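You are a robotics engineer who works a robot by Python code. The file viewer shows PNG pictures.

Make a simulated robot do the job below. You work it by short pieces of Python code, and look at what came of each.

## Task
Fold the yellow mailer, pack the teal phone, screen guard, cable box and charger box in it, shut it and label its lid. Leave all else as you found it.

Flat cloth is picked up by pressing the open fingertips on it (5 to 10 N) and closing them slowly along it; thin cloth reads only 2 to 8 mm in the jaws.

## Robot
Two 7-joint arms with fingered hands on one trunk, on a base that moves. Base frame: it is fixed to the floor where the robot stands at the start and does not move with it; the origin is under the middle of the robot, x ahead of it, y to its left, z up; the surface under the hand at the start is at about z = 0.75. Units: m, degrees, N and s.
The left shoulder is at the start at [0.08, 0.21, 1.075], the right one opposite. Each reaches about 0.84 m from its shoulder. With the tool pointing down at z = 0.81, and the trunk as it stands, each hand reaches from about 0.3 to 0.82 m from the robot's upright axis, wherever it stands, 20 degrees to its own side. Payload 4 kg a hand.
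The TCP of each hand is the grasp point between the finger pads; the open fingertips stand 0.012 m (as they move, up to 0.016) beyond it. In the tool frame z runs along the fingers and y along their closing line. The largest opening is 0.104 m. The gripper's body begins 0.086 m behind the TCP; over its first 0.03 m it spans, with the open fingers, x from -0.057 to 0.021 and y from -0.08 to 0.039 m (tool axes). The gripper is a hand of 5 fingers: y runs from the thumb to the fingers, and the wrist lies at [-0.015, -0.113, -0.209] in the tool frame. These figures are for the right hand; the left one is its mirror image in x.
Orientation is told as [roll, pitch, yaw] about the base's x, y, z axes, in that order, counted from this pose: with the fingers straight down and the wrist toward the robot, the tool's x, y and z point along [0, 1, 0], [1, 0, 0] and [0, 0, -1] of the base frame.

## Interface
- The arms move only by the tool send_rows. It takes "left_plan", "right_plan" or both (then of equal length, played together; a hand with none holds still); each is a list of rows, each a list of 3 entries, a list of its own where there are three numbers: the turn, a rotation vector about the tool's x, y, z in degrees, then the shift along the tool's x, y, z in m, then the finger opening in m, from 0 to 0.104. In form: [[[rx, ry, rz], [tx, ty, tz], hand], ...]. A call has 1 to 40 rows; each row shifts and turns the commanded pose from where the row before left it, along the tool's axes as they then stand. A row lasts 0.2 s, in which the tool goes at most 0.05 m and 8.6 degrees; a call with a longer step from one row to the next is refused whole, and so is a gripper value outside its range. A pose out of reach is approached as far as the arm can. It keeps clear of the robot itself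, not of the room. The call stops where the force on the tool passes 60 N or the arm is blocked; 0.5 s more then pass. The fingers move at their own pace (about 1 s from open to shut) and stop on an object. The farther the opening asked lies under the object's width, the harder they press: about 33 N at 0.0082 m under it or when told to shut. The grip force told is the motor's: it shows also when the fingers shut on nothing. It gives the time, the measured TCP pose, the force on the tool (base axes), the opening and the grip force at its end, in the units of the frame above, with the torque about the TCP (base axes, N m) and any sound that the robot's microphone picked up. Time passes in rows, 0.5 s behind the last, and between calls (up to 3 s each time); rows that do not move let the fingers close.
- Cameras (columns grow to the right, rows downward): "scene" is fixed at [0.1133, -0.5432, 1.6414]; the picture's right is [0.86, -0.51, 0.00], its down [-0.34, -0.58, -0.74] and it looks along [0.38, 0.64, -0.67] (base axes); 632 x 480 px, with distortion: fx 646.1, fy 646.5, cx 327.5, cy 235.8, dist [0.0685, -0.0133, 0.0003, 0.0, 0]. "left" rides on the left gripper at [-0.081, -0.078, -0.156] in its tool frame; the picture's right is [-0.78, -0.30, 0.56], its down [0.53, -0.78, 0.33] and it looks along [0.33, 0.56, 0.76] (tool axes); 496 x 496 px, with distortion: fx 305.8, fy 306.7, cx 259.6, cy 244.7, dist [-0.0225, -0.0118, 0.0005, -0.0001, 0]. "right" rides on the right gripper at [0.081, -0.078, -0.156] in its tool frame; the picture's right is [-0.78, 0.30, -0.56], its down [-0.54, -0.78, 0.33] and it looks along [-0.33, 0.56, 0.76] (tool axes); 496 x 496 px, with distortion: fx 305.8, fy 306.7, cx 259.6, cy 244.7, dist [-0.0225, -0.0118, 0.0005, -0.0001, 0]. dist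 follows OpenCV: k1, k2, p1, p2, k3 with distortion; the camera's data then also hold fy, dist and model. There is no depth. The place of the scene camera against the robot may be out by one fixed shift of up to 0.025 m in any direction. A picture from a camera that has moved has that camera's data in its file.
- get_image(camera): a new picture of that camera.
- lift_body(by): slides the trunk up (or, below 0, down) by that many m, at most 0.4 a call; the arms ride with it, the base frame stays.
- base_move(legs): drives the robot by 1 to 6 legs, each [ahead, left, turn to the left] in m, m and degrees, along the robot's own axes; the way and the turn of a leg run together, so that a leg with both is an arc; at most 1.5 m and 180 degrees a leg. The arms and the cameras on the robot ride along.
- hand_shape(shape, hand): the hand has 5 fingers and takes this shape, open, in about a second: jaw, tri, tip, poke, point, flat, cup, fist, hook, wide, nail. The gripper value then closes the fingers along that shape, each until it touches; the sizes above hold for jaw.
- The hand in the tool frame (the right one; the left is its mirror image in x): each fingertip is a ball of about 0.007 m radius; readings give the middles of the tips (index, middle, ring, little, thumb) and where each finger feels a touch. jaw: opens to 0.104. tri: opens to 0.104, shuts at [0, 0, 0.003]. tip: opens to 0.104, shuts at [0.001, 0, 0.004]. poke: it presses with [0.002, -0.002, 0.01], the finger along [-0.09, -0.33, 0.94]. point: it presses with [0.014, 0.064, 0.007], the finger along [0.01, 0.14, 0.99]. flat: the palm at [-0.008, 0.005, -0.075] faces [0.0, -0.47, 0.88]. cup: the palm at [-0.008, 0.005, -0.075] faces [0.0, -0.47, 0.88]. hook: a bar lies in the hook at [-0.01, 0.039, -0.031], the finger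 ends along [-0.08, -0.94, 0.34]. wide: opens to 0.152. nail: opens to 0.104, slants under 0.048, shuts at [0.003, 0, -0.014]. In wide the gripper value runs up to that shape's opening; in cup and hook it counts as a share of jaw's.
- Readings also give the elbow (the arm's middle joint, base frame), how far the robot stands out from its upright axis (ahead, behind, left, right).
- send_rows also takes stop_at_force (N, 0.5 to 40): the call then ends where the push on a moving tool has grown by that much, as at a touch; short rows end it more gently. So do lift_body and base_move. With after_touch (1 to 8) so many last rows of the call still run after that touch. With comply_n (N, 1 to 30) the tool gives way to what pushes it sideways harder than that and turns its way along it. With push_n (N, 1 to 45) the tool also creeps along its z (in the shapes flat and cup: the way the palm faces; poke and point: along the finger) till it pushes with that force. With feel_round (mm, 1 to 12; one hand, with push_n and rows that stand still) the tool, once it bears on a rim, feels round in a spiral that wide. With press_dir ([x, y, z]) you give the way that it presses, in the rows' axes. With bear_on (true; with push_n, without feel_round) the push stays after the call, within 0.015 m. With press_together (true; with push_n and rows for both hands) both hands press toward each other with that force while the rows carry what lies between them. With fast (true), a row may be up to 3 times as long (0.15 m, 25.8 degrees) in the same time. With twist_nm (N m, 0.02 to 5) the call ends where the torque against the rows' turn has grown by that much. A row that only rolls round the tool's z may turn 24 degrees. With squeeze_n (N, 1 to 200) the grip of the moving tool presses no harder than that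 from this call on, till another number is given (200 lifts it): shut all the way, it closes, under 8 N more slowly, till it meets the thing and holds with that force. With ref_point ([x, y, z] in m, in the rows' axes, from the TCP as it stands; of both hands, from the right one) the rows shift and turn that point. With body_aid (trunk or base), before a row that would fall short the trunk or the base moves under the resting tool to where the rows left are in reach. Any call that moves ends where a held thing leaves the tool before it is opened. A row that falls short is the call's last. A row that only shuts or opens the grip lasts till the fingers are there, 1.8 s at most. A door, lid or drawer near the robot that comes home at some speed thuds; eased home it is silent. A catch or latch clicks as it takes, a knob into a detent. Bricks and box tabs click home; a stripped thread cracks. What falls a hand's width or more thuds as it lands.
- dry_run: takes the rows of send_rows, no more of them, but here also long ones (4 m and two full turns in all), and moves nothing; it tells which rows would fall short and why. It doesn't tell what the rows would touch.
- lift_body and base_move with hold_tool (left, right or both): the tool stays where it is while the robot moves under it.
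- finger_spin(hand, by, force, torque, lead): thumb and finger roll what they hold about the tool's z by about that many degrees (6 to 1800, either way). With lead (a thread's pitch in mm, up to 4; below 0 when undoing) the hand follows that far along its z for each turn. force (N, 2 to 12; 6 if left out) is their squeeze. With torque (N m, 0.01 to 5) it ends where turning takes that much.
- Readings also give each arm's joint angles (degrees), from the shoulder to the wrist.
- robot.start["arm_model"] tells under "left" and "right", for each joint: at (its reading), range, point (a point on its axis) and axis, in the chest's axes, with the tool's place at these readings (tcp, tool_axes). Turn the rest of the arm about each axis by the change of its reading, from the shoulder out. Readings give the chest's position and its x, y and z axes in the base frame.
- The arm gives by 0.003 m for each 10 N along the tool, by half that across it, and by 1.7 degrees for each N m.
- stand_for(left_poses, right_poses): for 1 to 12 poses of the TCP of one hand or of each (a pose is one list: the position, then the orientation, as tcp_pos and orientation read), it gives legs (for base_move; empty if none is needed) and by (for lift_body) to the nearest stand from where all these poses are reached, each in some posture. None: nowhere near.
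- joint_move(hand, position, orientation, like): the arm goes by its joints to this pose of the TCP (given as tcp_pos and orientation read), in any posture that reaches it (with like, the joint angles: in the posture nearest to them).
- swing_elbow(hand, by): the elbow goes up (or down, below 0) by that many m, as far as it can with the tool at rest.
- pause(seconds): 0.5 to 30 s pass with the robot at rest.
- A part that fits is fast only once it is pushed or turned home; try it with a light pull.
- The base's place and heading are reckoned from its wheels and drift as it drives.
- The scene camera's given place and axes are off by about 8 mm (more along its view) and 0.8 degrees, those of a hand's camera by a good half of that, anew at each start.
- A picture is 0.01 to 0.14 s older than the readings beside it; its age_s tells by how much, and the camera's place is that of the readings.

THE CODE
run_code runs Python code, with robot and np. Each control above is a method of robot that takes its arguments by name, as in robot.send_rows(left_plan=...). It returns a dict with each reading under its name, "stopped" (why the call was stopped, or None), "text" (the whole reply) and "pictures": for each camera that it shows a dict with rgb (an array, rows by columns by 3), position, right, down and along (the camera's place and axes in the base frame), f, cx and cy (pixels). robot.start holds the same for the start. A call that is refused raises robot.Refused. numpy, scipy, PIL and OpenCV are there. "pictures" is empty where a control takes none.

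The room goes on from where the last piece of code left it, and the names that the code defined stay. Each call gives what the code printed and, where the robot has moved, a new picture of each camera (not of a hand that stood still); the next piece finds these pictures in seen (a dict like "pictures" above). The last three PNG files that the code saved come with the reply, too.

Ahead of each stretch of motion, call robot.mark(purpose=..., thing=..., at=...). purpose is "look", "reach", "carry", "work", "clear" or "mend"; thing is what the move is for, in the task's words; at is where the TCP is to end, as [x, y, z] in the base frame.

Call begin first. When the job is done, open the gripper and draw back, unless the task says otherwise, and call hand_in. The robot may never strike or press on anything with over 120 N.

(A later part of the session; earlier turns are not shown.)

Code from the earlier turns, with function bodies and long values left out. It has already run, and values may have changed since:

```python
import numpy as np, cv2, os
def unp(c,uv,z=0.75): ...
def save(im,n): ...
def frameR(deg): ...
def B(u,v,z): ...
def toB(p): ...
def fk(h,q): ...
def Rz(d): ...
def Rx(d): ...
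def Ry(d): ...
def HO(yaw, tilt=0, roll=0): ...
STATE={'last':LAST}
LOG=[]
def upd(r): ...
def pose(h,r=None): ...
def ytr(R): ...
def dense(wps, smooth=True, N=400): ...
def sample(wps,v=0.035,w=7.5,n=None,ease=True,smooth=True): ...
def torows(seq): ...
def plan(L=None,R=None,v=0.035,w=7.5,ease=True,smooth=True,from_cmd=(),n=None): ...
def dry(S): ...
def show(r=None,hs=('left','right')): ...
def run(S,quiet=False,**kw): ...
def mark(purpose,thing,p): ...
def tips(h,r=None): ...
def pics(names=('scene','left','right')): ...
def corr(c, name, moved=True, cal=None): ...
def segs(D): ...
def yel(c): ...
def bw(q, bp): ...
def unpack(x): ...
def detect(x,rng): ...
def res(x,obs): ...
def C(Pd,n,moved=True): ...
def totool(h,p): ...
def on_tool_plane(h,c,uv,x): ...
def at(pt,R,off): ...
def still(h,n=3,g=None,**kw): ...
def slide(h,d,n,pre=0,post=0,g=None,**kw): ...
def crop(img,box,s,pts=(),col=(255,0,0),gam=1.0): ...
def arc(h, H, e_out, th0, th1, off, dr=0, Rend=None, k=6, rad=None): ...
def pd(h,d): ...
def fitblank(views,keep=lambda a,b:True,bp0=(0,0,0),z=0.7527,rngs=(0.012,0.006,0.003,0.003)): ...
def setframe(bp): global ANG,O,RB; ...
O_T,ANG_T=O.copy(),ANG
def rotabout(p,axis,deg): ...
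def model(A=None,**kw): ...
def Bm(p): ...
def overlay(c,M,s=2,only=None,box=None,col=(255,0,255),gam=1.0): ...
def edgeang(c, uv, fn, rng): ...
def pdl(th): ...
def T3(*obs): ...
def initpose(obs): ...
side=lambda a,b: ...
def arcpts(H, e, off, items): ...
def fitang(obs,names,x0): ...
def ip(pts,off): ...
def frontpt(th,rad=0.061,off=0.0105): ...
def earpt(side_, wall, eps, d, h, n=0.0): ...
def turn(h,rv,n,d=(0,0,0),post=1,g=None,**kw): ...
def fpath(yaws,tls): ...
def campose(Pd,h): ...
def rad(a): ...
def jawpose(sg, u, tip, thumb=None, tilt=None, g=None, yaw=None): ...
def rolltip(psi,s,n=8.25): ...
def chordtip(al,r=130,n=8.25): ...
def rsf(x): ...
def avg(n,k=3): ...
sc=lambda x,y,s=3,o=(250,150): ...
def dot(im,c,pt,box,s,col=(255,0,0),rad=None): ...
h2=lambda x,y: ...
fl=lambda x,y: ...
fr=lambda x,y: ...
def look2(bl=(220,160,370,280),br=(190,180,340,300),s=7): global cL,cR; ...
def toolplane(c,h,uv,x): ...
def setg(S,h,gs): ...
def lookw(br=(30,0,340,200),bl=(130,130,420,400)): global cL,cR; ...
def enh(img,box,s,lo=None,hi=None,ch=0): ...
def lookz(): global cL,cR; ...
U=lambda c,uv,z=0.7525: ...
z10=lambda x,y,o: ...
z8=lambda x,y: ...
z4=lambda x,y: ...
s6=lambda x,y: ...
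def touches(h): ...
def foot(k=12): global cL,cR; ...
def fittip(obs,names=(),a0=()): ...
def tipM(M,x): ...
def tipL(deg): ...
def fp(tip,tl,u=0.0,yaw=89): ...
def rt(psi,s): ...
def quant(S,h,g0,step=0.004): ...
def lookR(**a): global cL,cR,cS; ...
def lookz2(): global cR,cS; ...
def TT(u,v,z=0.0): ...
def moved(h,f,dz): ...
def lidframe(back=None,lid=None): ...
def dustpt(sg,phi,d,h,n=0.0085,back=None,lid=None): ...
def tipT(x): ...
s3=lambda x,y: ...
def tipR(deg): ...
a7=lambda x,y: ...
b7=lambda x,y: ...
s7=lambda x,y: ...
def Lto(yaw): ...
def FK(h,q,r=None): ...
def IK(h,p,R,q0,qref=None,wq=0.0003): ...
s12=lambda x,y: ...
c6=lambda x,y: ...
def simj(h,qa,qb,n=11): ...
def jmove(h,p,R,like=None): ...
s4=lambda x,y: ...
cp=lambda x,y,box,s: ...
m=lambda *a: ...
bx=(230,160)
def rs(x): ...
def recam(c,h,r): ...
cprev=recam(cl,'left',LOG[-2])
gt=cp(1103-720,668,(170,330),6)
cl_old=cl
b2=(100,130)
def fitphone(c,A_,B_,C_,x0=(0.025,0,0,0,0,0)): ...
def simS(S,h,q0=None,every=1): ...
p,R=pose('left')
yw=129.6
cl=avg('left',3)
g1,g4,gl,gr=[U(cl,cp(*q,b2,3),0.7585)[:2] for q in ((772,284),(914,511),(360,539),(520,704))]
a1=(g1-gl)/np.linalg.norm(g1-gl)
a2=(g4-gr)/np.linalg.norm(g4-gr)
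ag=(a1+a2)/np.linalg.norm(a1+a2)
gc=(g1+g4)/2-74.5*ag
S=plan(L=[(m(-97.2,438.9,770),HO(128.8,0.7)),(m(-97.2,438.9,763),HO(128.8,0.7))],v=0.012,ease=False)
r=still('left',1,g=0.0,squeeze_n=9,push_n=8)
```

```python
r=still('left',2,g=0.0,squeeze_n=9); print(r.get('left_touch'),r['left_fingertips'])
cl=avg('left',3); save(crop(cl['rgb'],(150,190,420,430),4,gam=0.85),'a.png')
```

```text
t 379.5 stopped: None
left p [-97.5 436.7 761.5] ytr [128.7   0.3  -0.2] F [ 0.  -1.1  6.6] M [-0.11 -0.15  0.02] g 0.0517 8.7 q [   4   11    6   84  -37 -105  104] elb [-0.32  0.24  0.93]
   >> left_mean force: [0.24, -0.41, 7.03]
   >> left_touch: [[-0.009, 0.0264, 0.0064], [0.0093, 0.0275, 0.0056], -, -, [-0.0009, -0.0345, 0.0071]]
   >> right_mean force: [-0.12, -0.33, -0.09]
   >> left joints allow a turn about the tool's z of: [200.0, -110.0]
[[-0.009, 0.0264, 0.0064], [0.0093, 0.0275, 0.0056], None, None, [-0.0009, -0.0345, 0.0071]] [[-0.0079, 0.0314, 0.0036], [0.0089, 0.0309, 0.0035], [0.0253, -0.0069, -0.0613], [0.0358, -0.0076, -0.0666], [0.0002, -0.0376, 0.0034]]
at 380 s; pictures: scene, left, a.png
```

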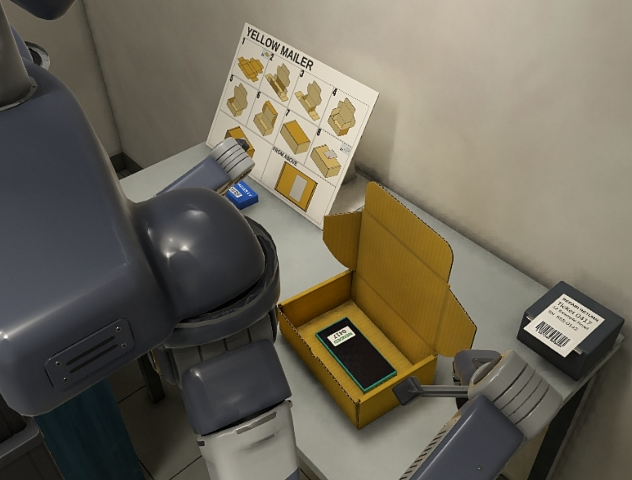

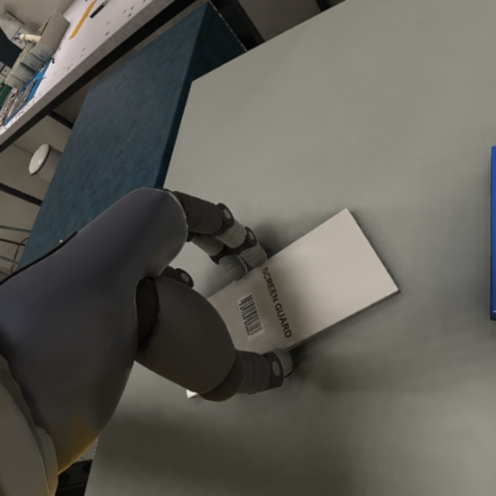

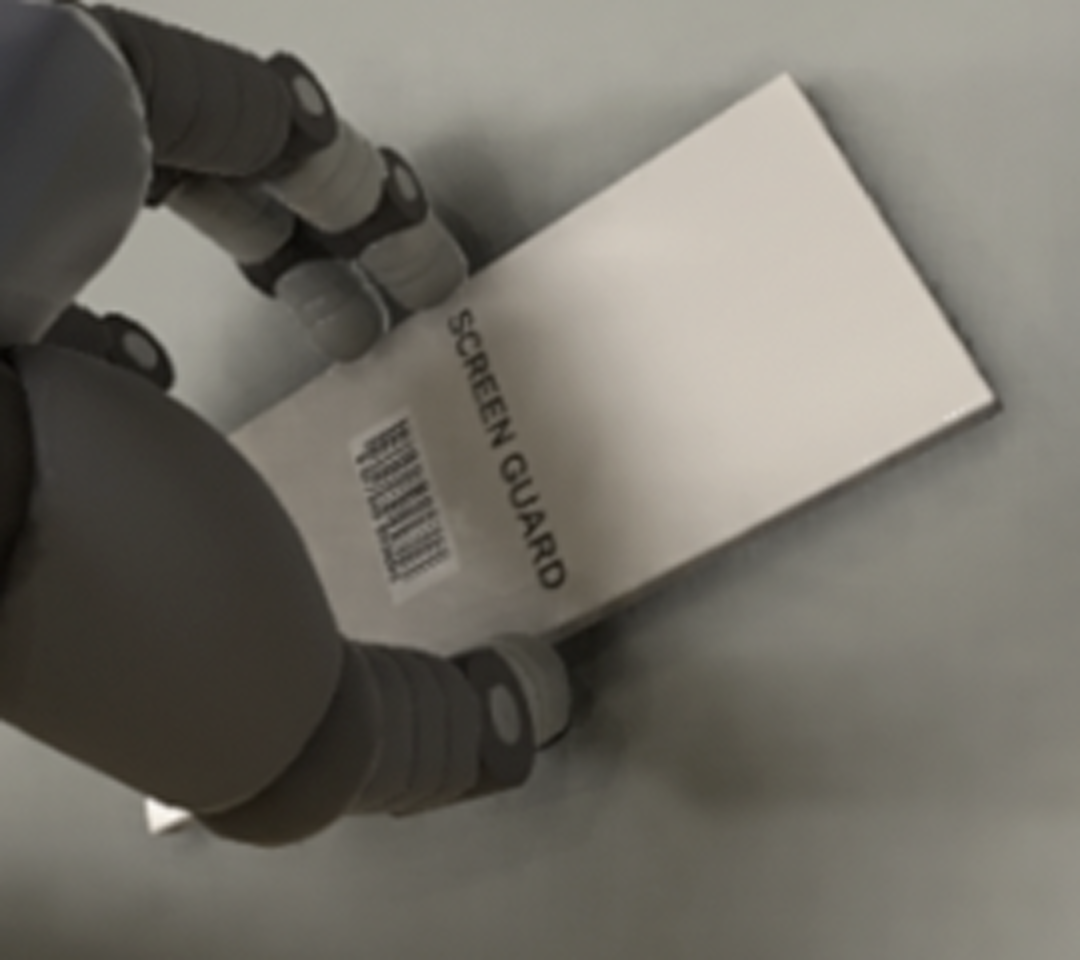

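```python
mark('carry','screen guard',m(-97,437,774))
r=slide('left',[0,0,0.015],3); print(r.get('left_touch'),r['left_fingertips'])
cl=avg('left',3); save(crop(cl['rgb'],(150,190,420,430),4,gam=0.85),'a.png')
```

```text
t 380.6 stopped: None
left p [-96.9 436.1 773.3] ytr [1.286e+02 7.000e-01 1.000e-01] F [-0.1 -1.  -0.6] M [-0.04  0.    0.03] g 0.0445 9.0 q [   4   11    6   85  -38 -107  102] elb [-0.32  0.24  0.93]
   >> left_touch: [[-0.0086, 0.0244, 0.0049], [0.0094, 0.0241, 0.0052], -, -, [0.0049, -0.0331, 0.0106]]
   >> left joints allow a turn about the tool's z of: [200.0, -110.0]
[[-0.0086, 0.0244, 0.0049], [0.0094, 0.0241, 0.0052], None, None, [0.0049, -0.0331, 0.0106]] [[-0.0084, 0.0289, 0.0047], [0.0085, 0.0291, 0.0037], [0.0249, -0.0043, -0.0645], [0.037, -0.0062, -0.0712], [-0.0006, -0.031, 0.003]]
at 381 s; pictures: scene, left, a.png
```

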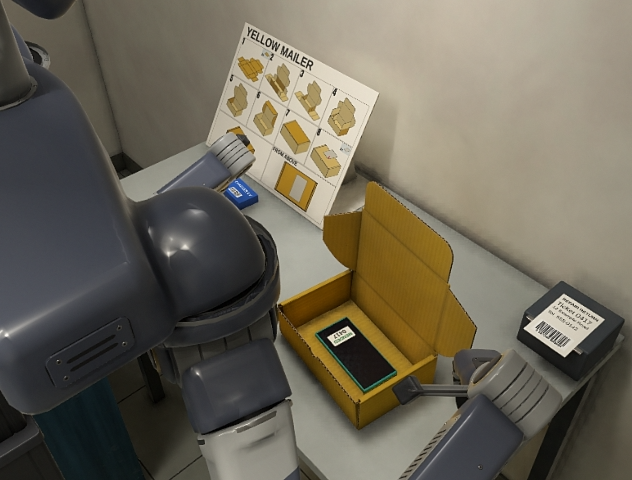

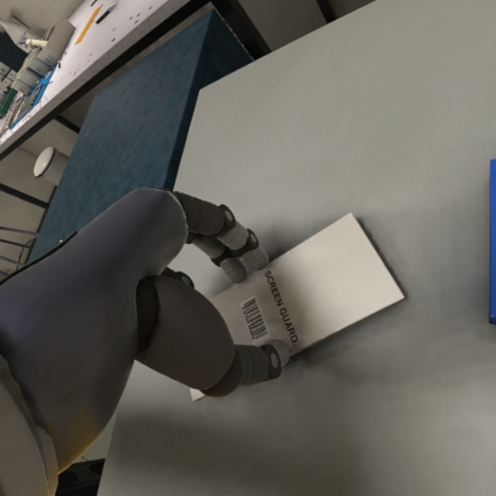

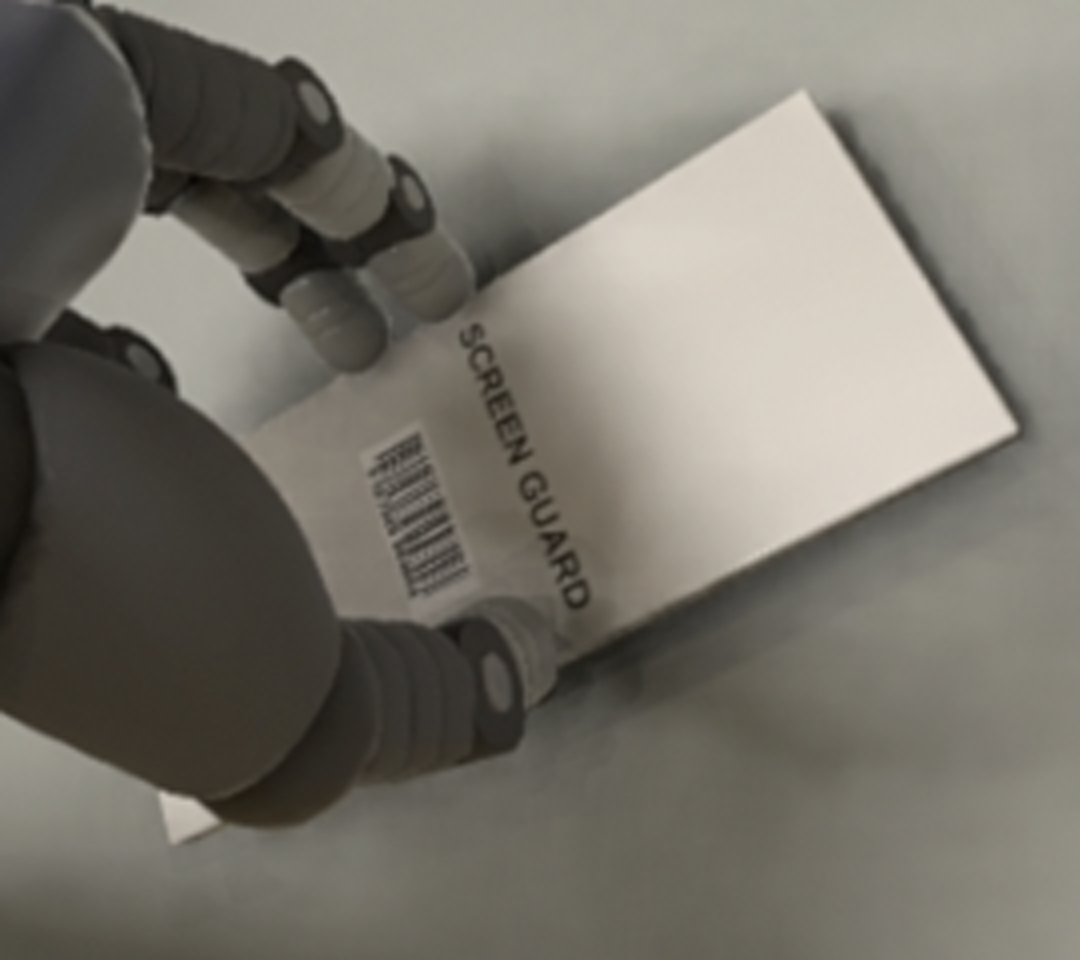

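```python
c0=cl
r=upd(robot.pause(seconds=1.5)); LOG.append(r); show(r,('left',)); print(r['left_fingertips'])
cl=avg('left',3); save(np.hstack([crop(c0['rgb'],(230,200,420,400),4,gam=0.85),crop(cl['rgb'],(230,200,420,400),4,gam=0.85)]),'a.png')
```

```text
t 382.1 stopped: None
left p [-97.  436.3 773.2] ytr [1.286e+02 7.000e-01 1.000e-01] F [-0.6  0.4  0.3] M [-0.02  0.03  0.03] g 0.0436 8.7 q [   4   11    6   85  -38 -107  102] elb [-0.32  0.24  0.93]
   >> left_mean force: [-0.03, 0.1, -0.35]
   >> left_touch: [[-0.0102, 0.0244, 0.0045], [0.0088, 0.0244, 0.0044], -, -, [0.0051, -0.0332, 0.0112]]
   >> right_mean force: [-0.13, -0.07, 0.13]
[[-0.0087, 0.0275, 0.0043], [0.0089, 0.0283, 0.0036], [0.0256, -0.0044, -0.066], [0.037, -0.0062, -0.0712], [-0.0006, -0.031, 0.003]]
at 382 s; pictures: scene, a.png
```

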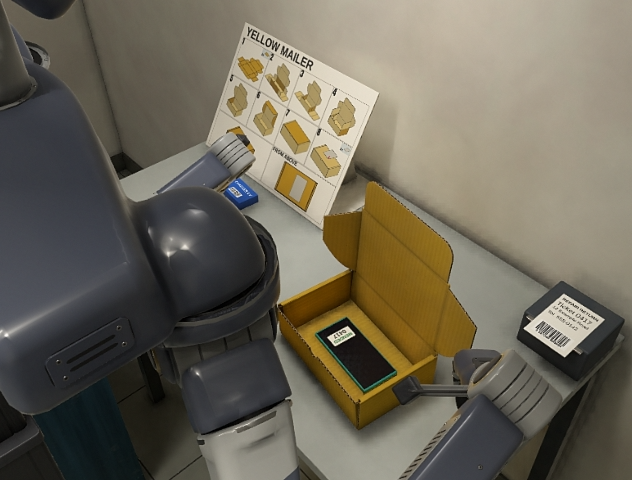

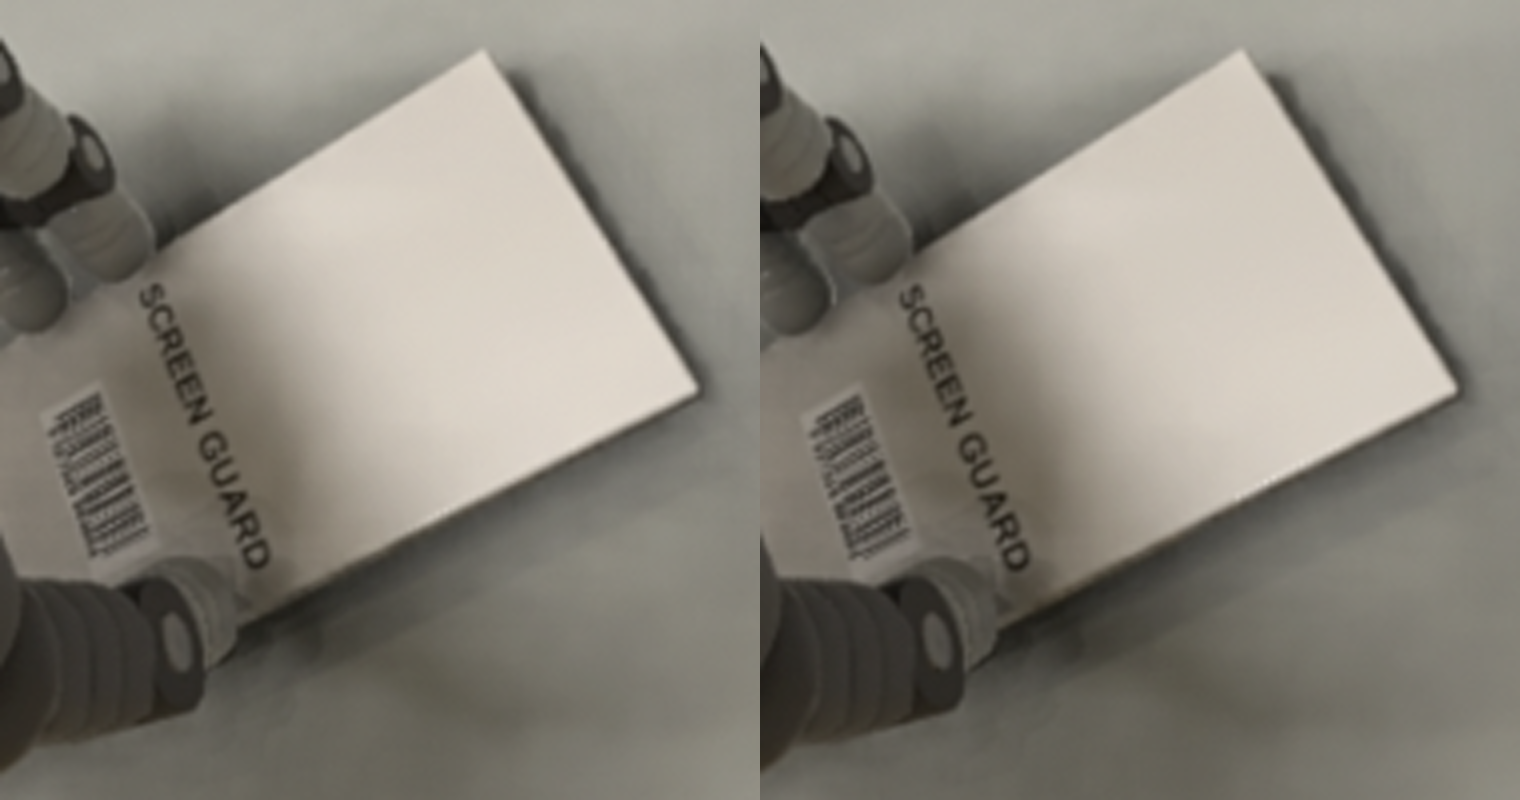

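```python
S=plan(L=[(m(-72,385,788),HO(100,-1)),(m(-52,300,812),HO(58,-2)),(m(-52,215,853),HO(26,-3)),(m(-48,120,864),HO(5,-4)),(m(-14,18,862),HO(0,-5)),(m(6,1,825),HO(0,-5.5)),(m(6.5,1,800),HO(0,-5.5)),(m(6.5,1,781),HO(0,-5.5))],v=0.026,w=6.5)
d=robot.dry_run(left_plan=torows(S['left'])); print(len(S['left']),d['text'])
if 'every row is in reach' in d['text']:
    mark('carry','screen guard',m(6.5,1,772))
    r=run(S); print(r.get('left_touch'))
    if not r['stopped']:
        r=slide('left',[0,0,-0.012],4,stop_at_force=2.0); print(r.get('left_touch'))
```

```text
30 every row is in reach
left fingertips at the last pose, as now bent (base frame): [[0.53, 0.015, 0.773], [0.529, 0.033, 0.773], [0.503, 0.047, 0.846], [0.501, 0.059, 0.85], [0.471, 0.02, 0.78]]
t 385.5 stopped: stopped in row 15 (left hand): the held thing left the tool; the commanded pose is now the measured one
left p [-52.4 278.5 823.8] ytr [48.1 -2.   0. ] F [ 0.2  0.7 -0.6] M [-0.02  0.01 -0.03] g 0.0193 0.0 q [ -9  -7  -7 114 -29 -86  52] elb [-0.41  0.24  0.93]
   >> left joints allow a turn about the tool's z of: [120.0, -40.0]
   >> stopped in row 15 (left hand): the held thing left the tool; the commanded pose is now the measured one
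None
at 386 s; pictures: scene, left
```

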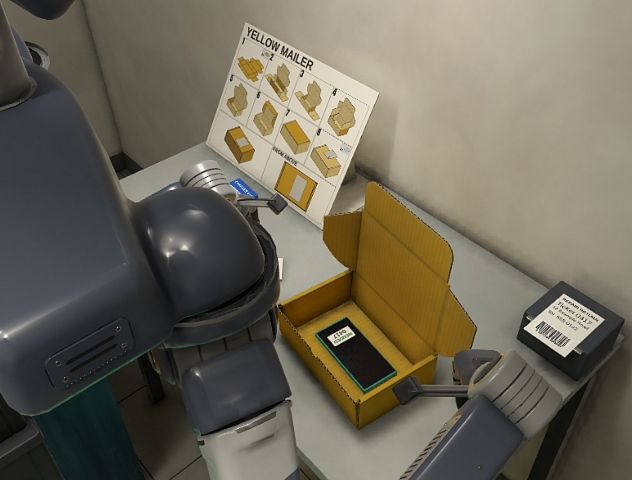

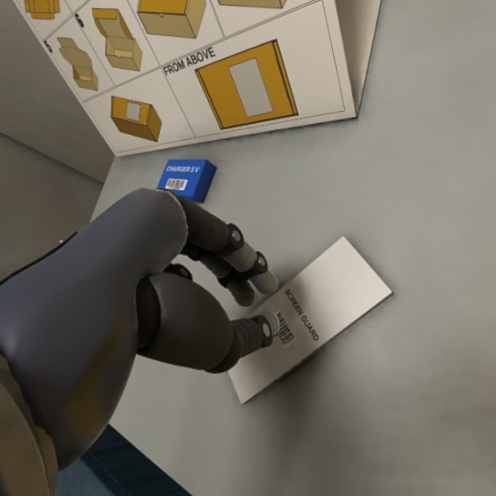

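```python
cl=avg('left',3); save(crop(cl['rgb'],(0,120,496,496),2.5,gam=0.85),'a.png')
print(O_T,ANG_T)
pts=[(345,237),(392.5,292.5),(242,404)]
for z in (0.756,0.7585): print([U(cl,q,z)[:2] for q in pts])
for c_,qs in ((cl,[(108,426),(150,461),(190,494),(115,157),(90,222)]),(c0,[(199,89),(185,145),(110,450),(99,494)])):
    for q in qs:
        w=unp(c_,np.array([q],float),0.7515)[0]; t=frameR(ANG_T).T@(w-np.r_[O_T,0]); print(q,np.round(toB(w)*1000),np.round(t*1000))
```

```text
[0.4716737  0.08930847] 12.095287981117254
[array([ 19.2, 268. ]), array([-11.8, 220.7]), array([-136.5,  302.3])]
[array([ 18.6, 266.8]), array([-12.1, 220.1]), array([-135.4,  300.8])]
(108, 426) [-250.  457.  752.] [-169.  416.  752.]
(150, 461) [-237.  378.  752.] [-168.  336.  752.]
(190, 494) [-227.  321.  752.] [-167.  278.  752.]
(115, 157) [ 71. 734. 752.] [190. 642. 752.]
(90, 222) [-52. 714. 752.] [ 65. 641. 752.]
(199, 89) [-285.  681.  752.] [-170.  643.  752.]
(185, 145) [-270.  596.  752.] [-168.  557.  752.]
(110, 450) [-220.  296.  752.] [-163.  252.  752.]
(99, 494) [-216.  264.  752.] [-164.  220.  752.]
at 386 s; pictures: a.png
```

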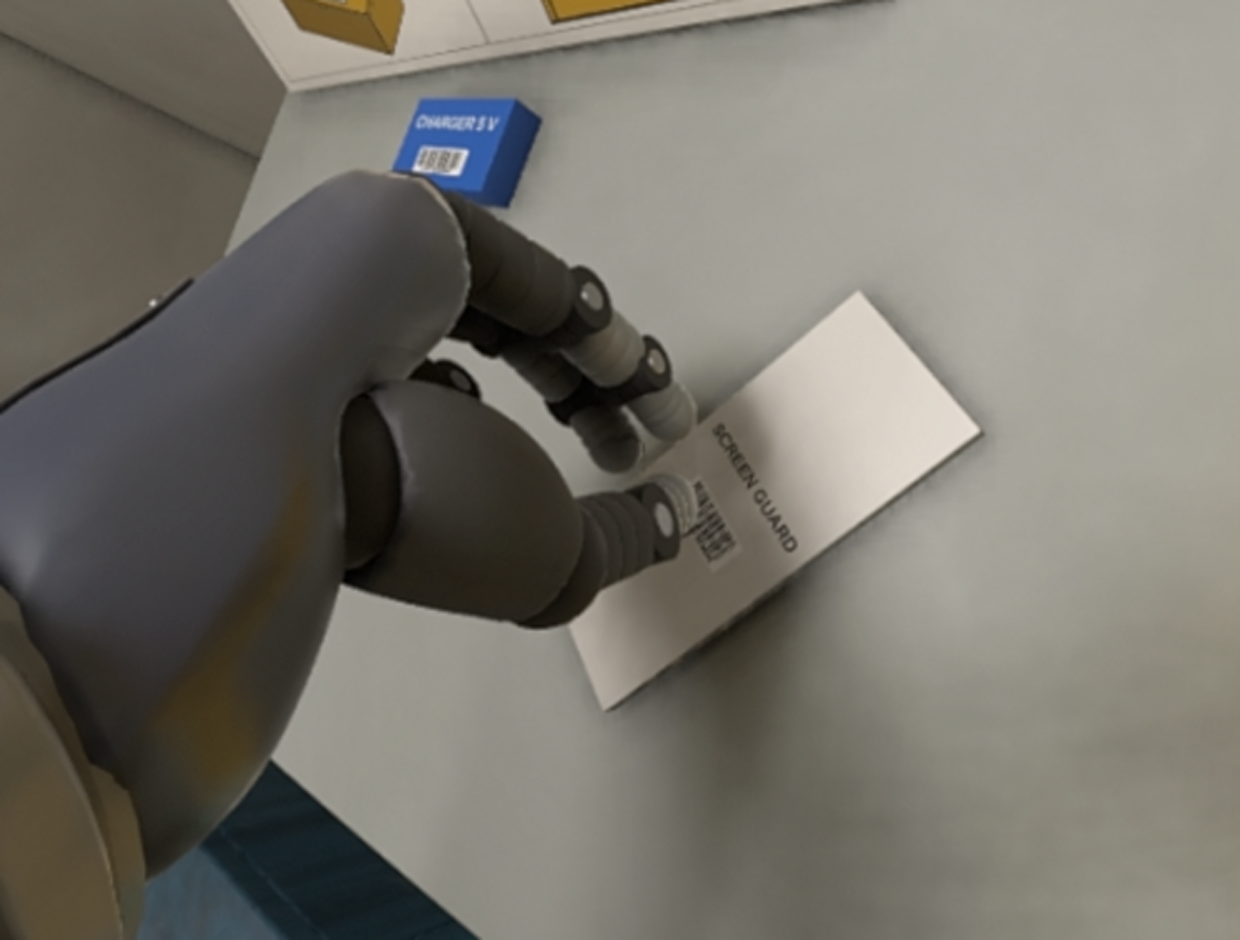

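```python
gc=np.array([-58.6,285.2]); yw=56.8; xa=np.array([-np.sin(np.radians(yw)),np.cos(np.radians(yw))]); ya=np.array([xa[1],-xa[0]])
tg=gc-3*xa+1.5*ya
mark('mend','screen guard',m(*tg,762))
S=plan(L=[(m(*tg,795),HO(yw,0.7)),(m(*tg,778),HO(yw,0.7)),(m(*tg,764),HO(yw,0.7))],v=0.013); setg(S,'left',lambda i:0.074)
r=run(S); print(np.round(tips('left')*1000,1),r.get('left_touch'))
cl=avg('left',3); save(crop(cl['rgb'],(150,190,420,430),4,gam=0.85),'a.png')
```

```text
t 387.6 stopped: None
left p [-55.8 284.4 764.2] ytr [56.6  0.8  0.3] F [ 0.5 -0.4  0. ] M [ 0.01 -0.02 -0.02] g 0.0742 0.0 q [ -9 -10  -8 103 -36 -78  68] elb [-0.43  0.24  0.93]
   >> left joints allow a turn about the tool's z of: [150.0, -60.0]
[[-24.5 316.8 760.9]
 [-40.  325.9 760.6]
 [-80.3 291.8 819.9]
 [-89.9 296.9 826.6]
 [-80.8 247.  760.7]] None
at 388 s; pictures: scene, left, a.png
```

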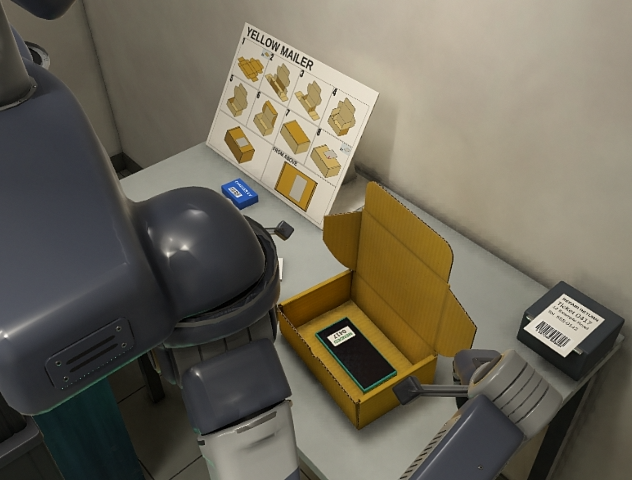

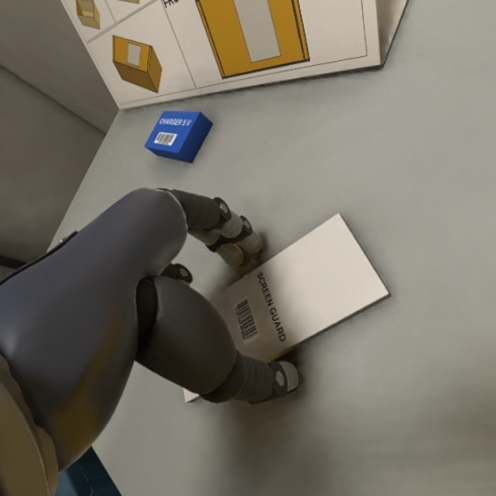

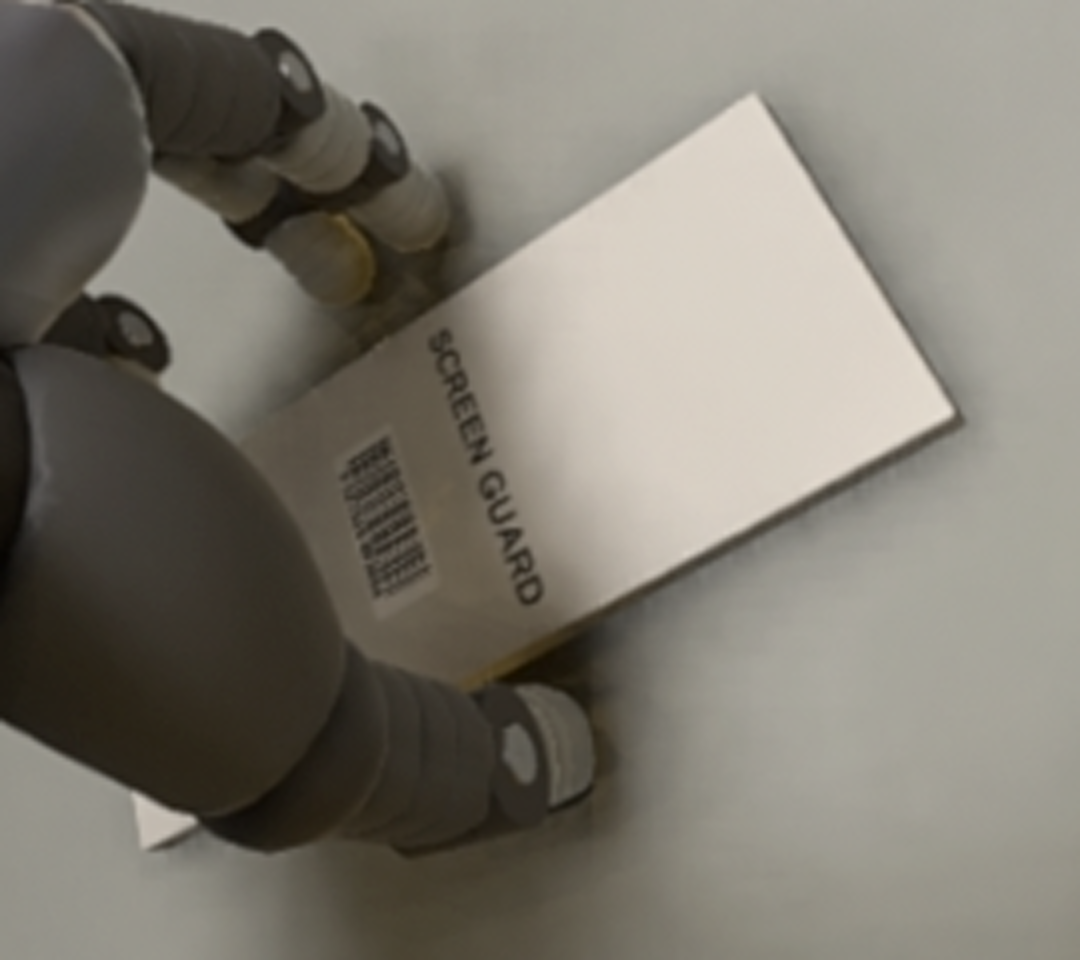

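```python
r=slide('left',[0,0,-0.006],4,stop_at_force=6.0)
r=still('left',3,g=0.0,squeeze_n=6,push_n=6); print(r.get('left_touch'),r['left_fingertips'])
```

```text
t 389.2 stopped: stopped in row 4 (left hand): the force on the tool changed by as much as was asked; the commanded pose now lies on the row's line, as far along as the tool got
left p [-53.6 283.6 761.6] ytr [56.6  0.8  0.2] F [-0.1  0.5  0.8] M [-0.03  0.02  0.03] g 0.0754 0.1 q [ -9 -10  -8 103 -36 -78  68] elb [-0.43  0.24  0.93]
   >> left_touch: [-, -, -, -, [-0.004, -0.0505, 0.0114]]
   >> left joints allow a turn about the tool's z of: [150.0, -60.0]
   >> stopped in row 4 (left hand): the force on the tool changed by as much as was asked; the commanded pose now lies on the row's line, as far along as the tool got
t 391.1 stopped: None
left p [-56.  283.2 761.1] ytr [56.6  0.3  0. ] F [-1.  -0.5  5.9] M [-0.22  0.12 -0.02] g 0.0531 5.7 q [ -9 -10  -8 103 -36 -78  68] elb [-0.43  0.24  0.93]
   >> left_mean force: [0.3, -0.12, 5.65]
   >> left_touch: [[-0.0092, 0.0241, 0.0047], [0.0092, 0.0231, 0.0043], -, -, [-0.0021, -0.0392, 0.0084]]
   >> right_mean force: [-0.29, 0.24, 0.05]
   >> left joints allow a turn about the tool's z of: [160.0, -60.0]
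[[-0.0092, 0.0241, 0.0047], [0.0092, 0.0231, 0.0043], None, None, [-0.0021, -0.0392, 0.0084]] [[-0.0084, 0.0288, 0.0034], [0.0095, 0.0292, 0.0039], [0.0249, -0.0072, -0.0589], [0.0355, -0.0083, -0.0653], [-0.0002, -0.0397, 0.0031]]
at 391 s; pictures: scene, left
```

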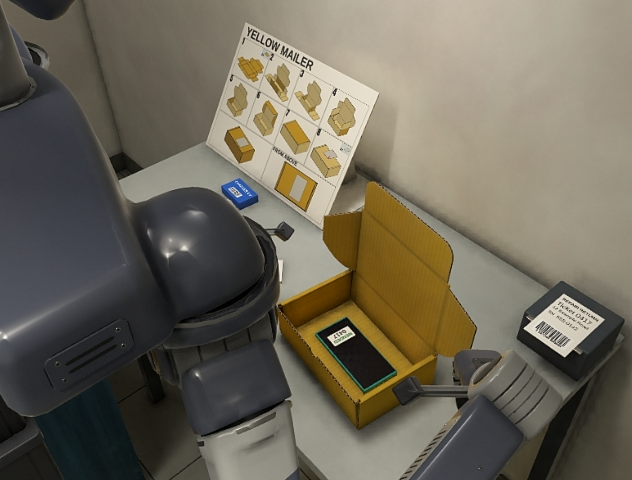

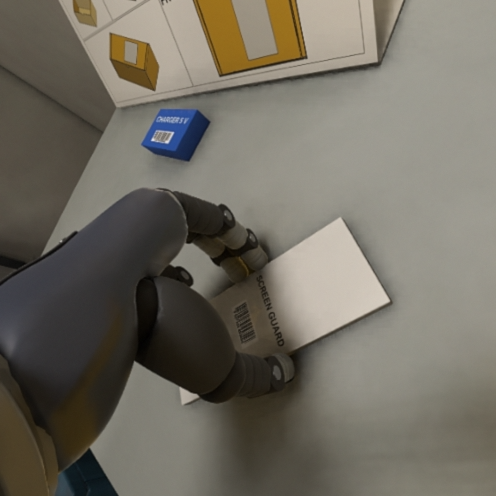

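```python
p,R=pose('left')
S1=plan(L=[(p+m(0,0,10),R)],v=0.011,ease=False)
W=[(p+m(0,0,10),R,0.0),(m(-56,268,803),HO(46,-0.5),0.0),(m(-52,212,853),HO(25,-1.5),0.0),(m(-44,120,862),HO(4,-2.5),0.0),(m(-12,15,856),HO(0,-3),0.0),(m(6,-2,818),HO(0,-3),0.0),(m(7,-2,779),HO(0,-3),0.0)]
n=sample(W,0.042,8.2,None,True,True); S2=sample(W,0.042,8.2,n,True,True)
S={'left':S1['left']+S2[1:]}
for p_,R_,g_ in S['left']: print(np.round(p_*1000),ytr(R_),g_)
d=robot.dry_run(left_plan=torows(S['left'])); print(len(S['left']),d['text'])
if 'every row is in reach' in d['text']:
    mark('carry','screen guard',m(7,-2,772))
    r=run(S); print(r.get('left_touch'))
    if not r['stopped']:
        r=slide('left',[0,0,-0.008],2,stop_at_force=2.0); print(r.get('left_touch'))
```

```text
[-56. 283. 761.] [56.6  0.3  0. ] 0.0
[-56. 283. 771.] [56.6  0.3  0. ] 0.0
[-56. 279. 783.] [52.8  0.   0. ] 0.0
[-56. 267. 805.] [45.3 -0.5  0. ] 0.0
[-55. 250. 827.] [37.7 -0.9  0. ] 0.0
[-53. 228. 846.] [30.1 -1.3  0. ] 0.0
[-51. 203. 855.] [22.5 -1.6  0. ] 0.0
[-49. 171. 859.] [14.9 -2.   0. ] 0.0
[-46. 136. 862.] [ 7.3 -2.3  0. ] 0.0
[-40.  98. 862.] [ 3.2 -2.6  0. ] 0.0
[-31.  61. 861.] [ 2.  -2.8  0. ] 0.0
[-17.  24. 858.] [ 0.5 -2.9  0. ] 0.0
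[  1.   2. 836.] [ 0. -3.  0.] 0.0
[  7.  -2. 798.] [ 0. -3.  0.] 0.0
[  7.  -2. 779.] [ 0. -3.  0.] 0.0
15 every row is in reach
left fingertips at the last pose, as now bent (base frame): [[0.534, 0.012, 0.77], [0.533, 0.03, 0.77], [0.499, 0.044, 0.835], [0.498, 0.055, 0.841], [0.465, 0.017, 0.774]]
t 392.5 stopped: stopped in row 5 (left hand): the held thing left the tool; the commanded pose is now the measured one
left p [-56.2 264.1 810.7] ytr [43.4 -0.3  0.3] F [-0.9  0.2 -0.3] M [-0.02  0.   -0.01] g 0.0289 0.1 q [-10 -11  -8 114 -31 -80  52] elb [-0.44  0.24  0.93]
   >> left joints allow a turn about the tool's z of: [130.0, -50.0]
   >> stopped in row 5 (left hand): the held thing left the tool; the commanded pose is now the measured one
None
at 393 s; pictures: scene, left
```

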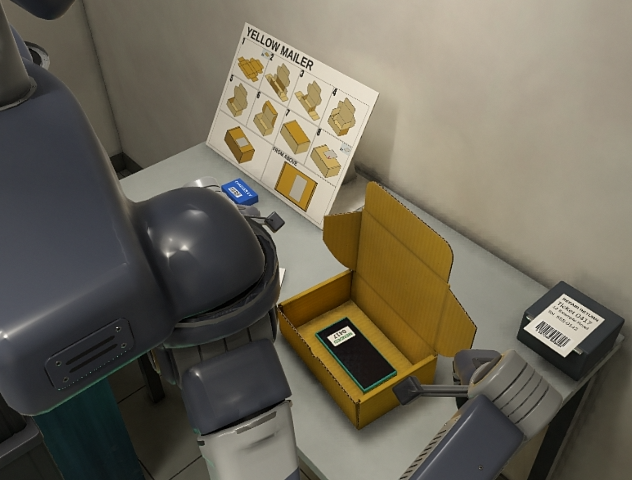

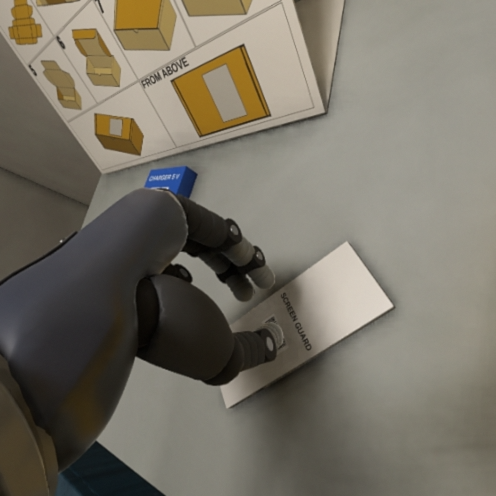

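```python
cl=avg('left',3); save(crop(cl['rgb'],(150,190,420,430),4,gam=0.85),'a.png')
e=np.array([np.cos(np.radians(8.53)),np.sin(np.radians(8.53))]); et=np.array([-e[1],e[0]])
q0=np.array(STATE['last']['left_joint angles'])
for vt in (300,380,450,520,580):
    P=-193*e+vt*et
    for yw in (98.5,80):
        q,er=IK('left',m(*P,758),HO(yw),q0); _,_,J=FK('left',q)
        print(vt,yw,np.round(P),np.round(B(*m(*P,758)),3),np.round(q).astype(int),round(er,3),'elb',np.round(J[3]*1000))
for vt in (380,450,520):
    P=-193*e+vt*et
    S=plan(L=[(m(-58,285,762),HO(55)),(m(*P,758),HO(98.5))],v=0.04,smooth=False)
    print(vt,robot.dry_run(left_plan=torows(S['left']))['text'].split('\n')[0])
```

```text
300 98.5 [-235.  268.] [0.246 0.273 0.758] [  1 -31 -24 113 -47 -98 111] 0.0 elb [-527.  217.  978.]
300 80 [-235.  268.] [0.246 0.273 0.758] [ -5 -39 -20 116 -50 -85 100] 0.0 elb [-559.  231. 1003.]
380 98.5 [-247.  347.] [0.229 0.351 0.758] [  6 -35  -7 116 -41 -84  96] 0.0 elb [-542.  193.  992.]
380 80 [-247.  347.] [0.229 0.351 0.758] [  2 -43  -3 119 -40 -68  85] 0.0 elb [-575.  199. 1021.]
450 98.5 [-258.  416.] [0.214 0.42  0.758] [ 10 -33   7 116 -33 -74  81] 0.0 elb [-528.  176.  985.]
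450 80 [-258.  416.] [0.214 0.42  0.758] [  6 -41  13 118 -26 -59  67] 0.0 elb [-561.  180. 1011.]
520 98.5 [-268.  486.] [0.199 0.488 0.758] [ 14 -26  21 111 -24 -68  64] 0.0 elb [-493.  174.  964.]
520 80 [-268.  486.] [0.199 0.488 0.758] [  6 -34  29 113 -11 -55  49] 0.0 elb [-531.  182.  986.]
580 98.5 [-277.  545.] [0.187 0.547 0.758] [ 17 -16  32 105 -18 -64  48] 0.0 elb [-445.  184.  942.]
580 80 [-277.  545.] [0.187 0.547 0.758] [  6 -24  44 106  -1 -55  30] 0.0 elb [-485.  191.  957.]
380 every row is in reach
450 every row is in reach
520 every row is in reach
at 393 s; pictures: scene, left, a.png
```

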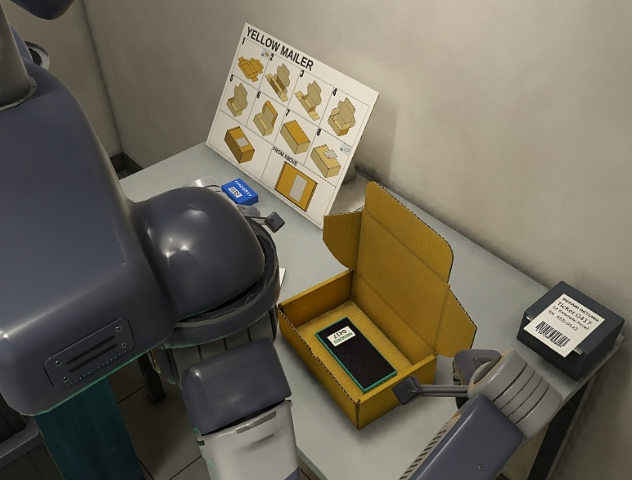

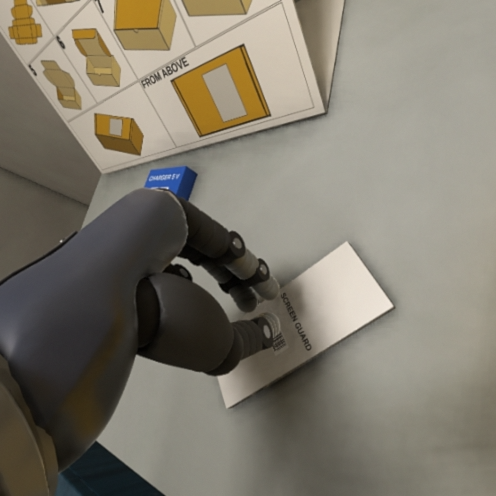

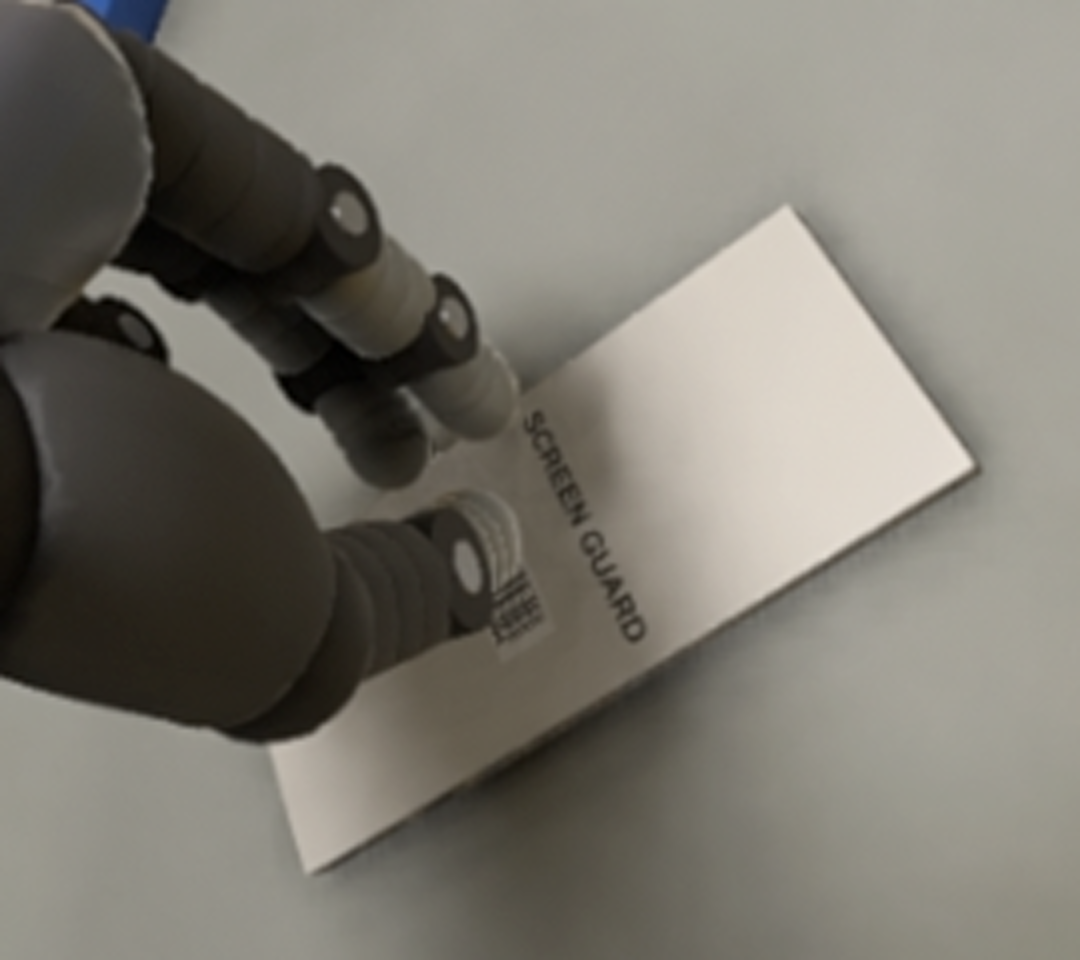

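```python
b3=(150,190)
k1,k2,k3=[U(cl,cp(*q,b3,4),0.757)[:2] for q in ((786,205),(974,464),(308,874))]
gc=(k1+k3)/2; ag=(k2-k3)/np.linalg.norm(k2-k3); yw=np.degrees(np.arctan2(ag[1],ag[0]))+90; print(k1,k2,k3,gc,yw,np.linalg.norm(k2-k3))
xa=-ag; ya=np.array([xa[1],-xa[0]])
tg=gc-5*xa+2.5*ya
mark('mend','screen guard',m(*tg,762))
S=plan(L=[(m(*tg,790),HO(yw,0.5)),(m(*tg,776),HO(yw,0.5)),(m(*tg,764),HO(yw,0.5))],v=0.011); setg(S,'left',lambda i:0.074)
r=run(S,quiet=True); print(r['stopped'],r.get('left_touch'))
r=slide('left',[0,0,-0.005],4,stop_at_force=3.0)
r=still('left',2,g=0.0,squeeze_n=5); print(r.get('left_touch'),r['left_fingertips'])
```

```text
[  8.7 238.9] [-29.6 196.3] [-139.   296.1] [-65.15 267.5 ] 47.62740859275198 148.08240948877082
None None
t 396.3 stopped: stopped in row 4 (left hand): the force on the tool changed by as much as was asked; the commanded pose now lies on the row's line, as far along as the tool got
left p [-61.4 264.9 761.6] ytr [47.4  0.7 -0.3] F [0.8 0.5 2.1] M [-0.05  0.07 -0.03] g 0.0751 0.1 q [-10 -13  -9 105 -35 -73  62] elb [-0.45  0.24  0.94]
   >> left_touch: [-, -, -, -, [-0.0041, -0.0494, 0.011]]
   >> left joints allow a turn about the tool's z of: [150.0, -60.0]
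   >> stopped in row 4 (left hand): the force on the tool changed by as much as was asked; the commanded pose now lies on the row's line, as far along as the tool got
t 397.7 stopped: None
left p [-61.2 264.7 762. ] ytr [47.5  0.7 -0.2] F [0.6 0.6 1.3] M [-0.02  0.02 -0.03] g 0.0539 4.9 q [-10 -13  -9 105 -35 -73  62] elb [-0.45  0.24  0.94]
   >> left_mean force: [-0.22, 0.06, 1.03]
   >> left_touch: [[-0.0088, 0.0258, 0.005], [0.0111, 0.0274, 0.0082], -, -, [-0.0016, -0.036, 0.0061]]
   >> right_mean force: [0.13, -0.03, 0.06]
   >> left joints allow a turn about the tool's z of: [150.0, -60.0]
[[-0.0088, 0.0258, 0.005], [0.0111, 0.0274, 0.0082], None, None, [-0.0016, -0.036, 0.0061]] [[-0.0085, 0.0303, 0.0036], [0.0096, 0.0324, 0.0042], [0.0249, -0.0068, -0.0545], [0.0354, -0.0081, -0.0632], [0.0004, -0.0391, 0.0035]]
at 398 s; pictures: scene, left
```

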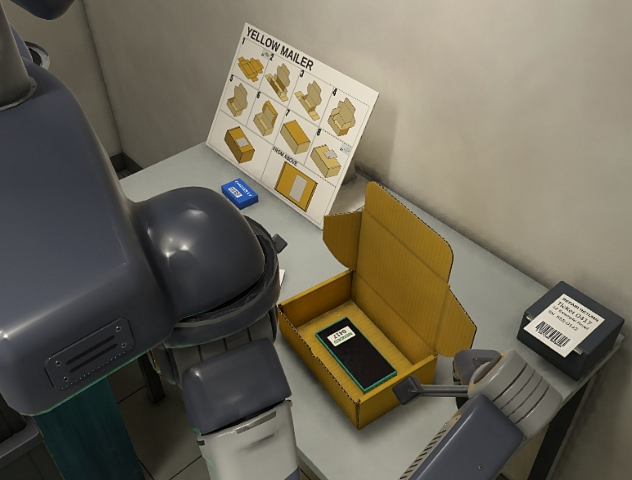

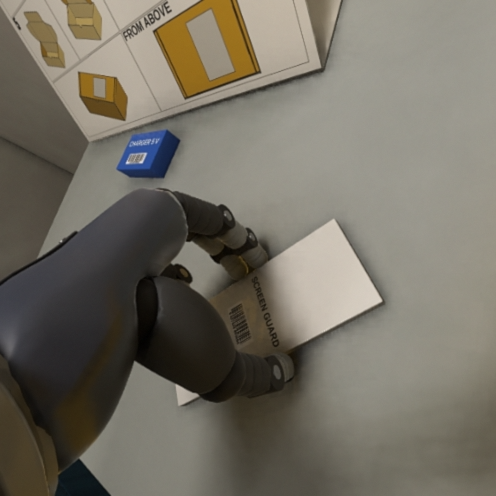

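```python
p,R=pose('left')
P=-154*e+380*et
S=plan(L=[(np.r_[P/1000,p[2]-0.0003],HO(98.5,0.7))],v=0.02,w=6,smooth=False)
mark('mend','screen guard',m(*P,762))
r=run(S,push_n=3); print(r.get('left_touch'),r['left_fingertips'])
cl=avg('left',3); save(crop(cl['rgb'],(0,120,496,496),2.5,gam=0.85),'a.png')
```

```text
t 400.1 stopped: None
left p [-208.2  353.2  761.6] ytr [98.5  0.5  0.1] F [ 0.8 -0.6  2.9] M [-0.1  -0.02  0.04] g 0.0516 4.9 q [  2 -26  -7 113 -40 -90  95] elb [-0.5   0.21  0.97]
   >> left_touch: [[-0.0075, 0.026, 0.0048], [0.0091, 0.0253, 0.0048], -, -, [-0.0014, -0.0335, 0.0061]]
   >> left joints allow a turn about the tool's z of: [90.0, -40.0]
[[-0.0075, 0.026, 0.0048], [0.0091, 0.0253, 0.0048], None, None, [-0.0014, -0.0335, 0.0061]] [[-0.0082, 0.0306, 0.0036], [0.0091, 0.0308, 0.0038], [0.0246, -0.0052, -0.0632], [0.0364, -0.0059, -0.0689], [-0.0005, -0.0382, 0.0037]]
at 400 s; pictures: scene, left, a.png
```

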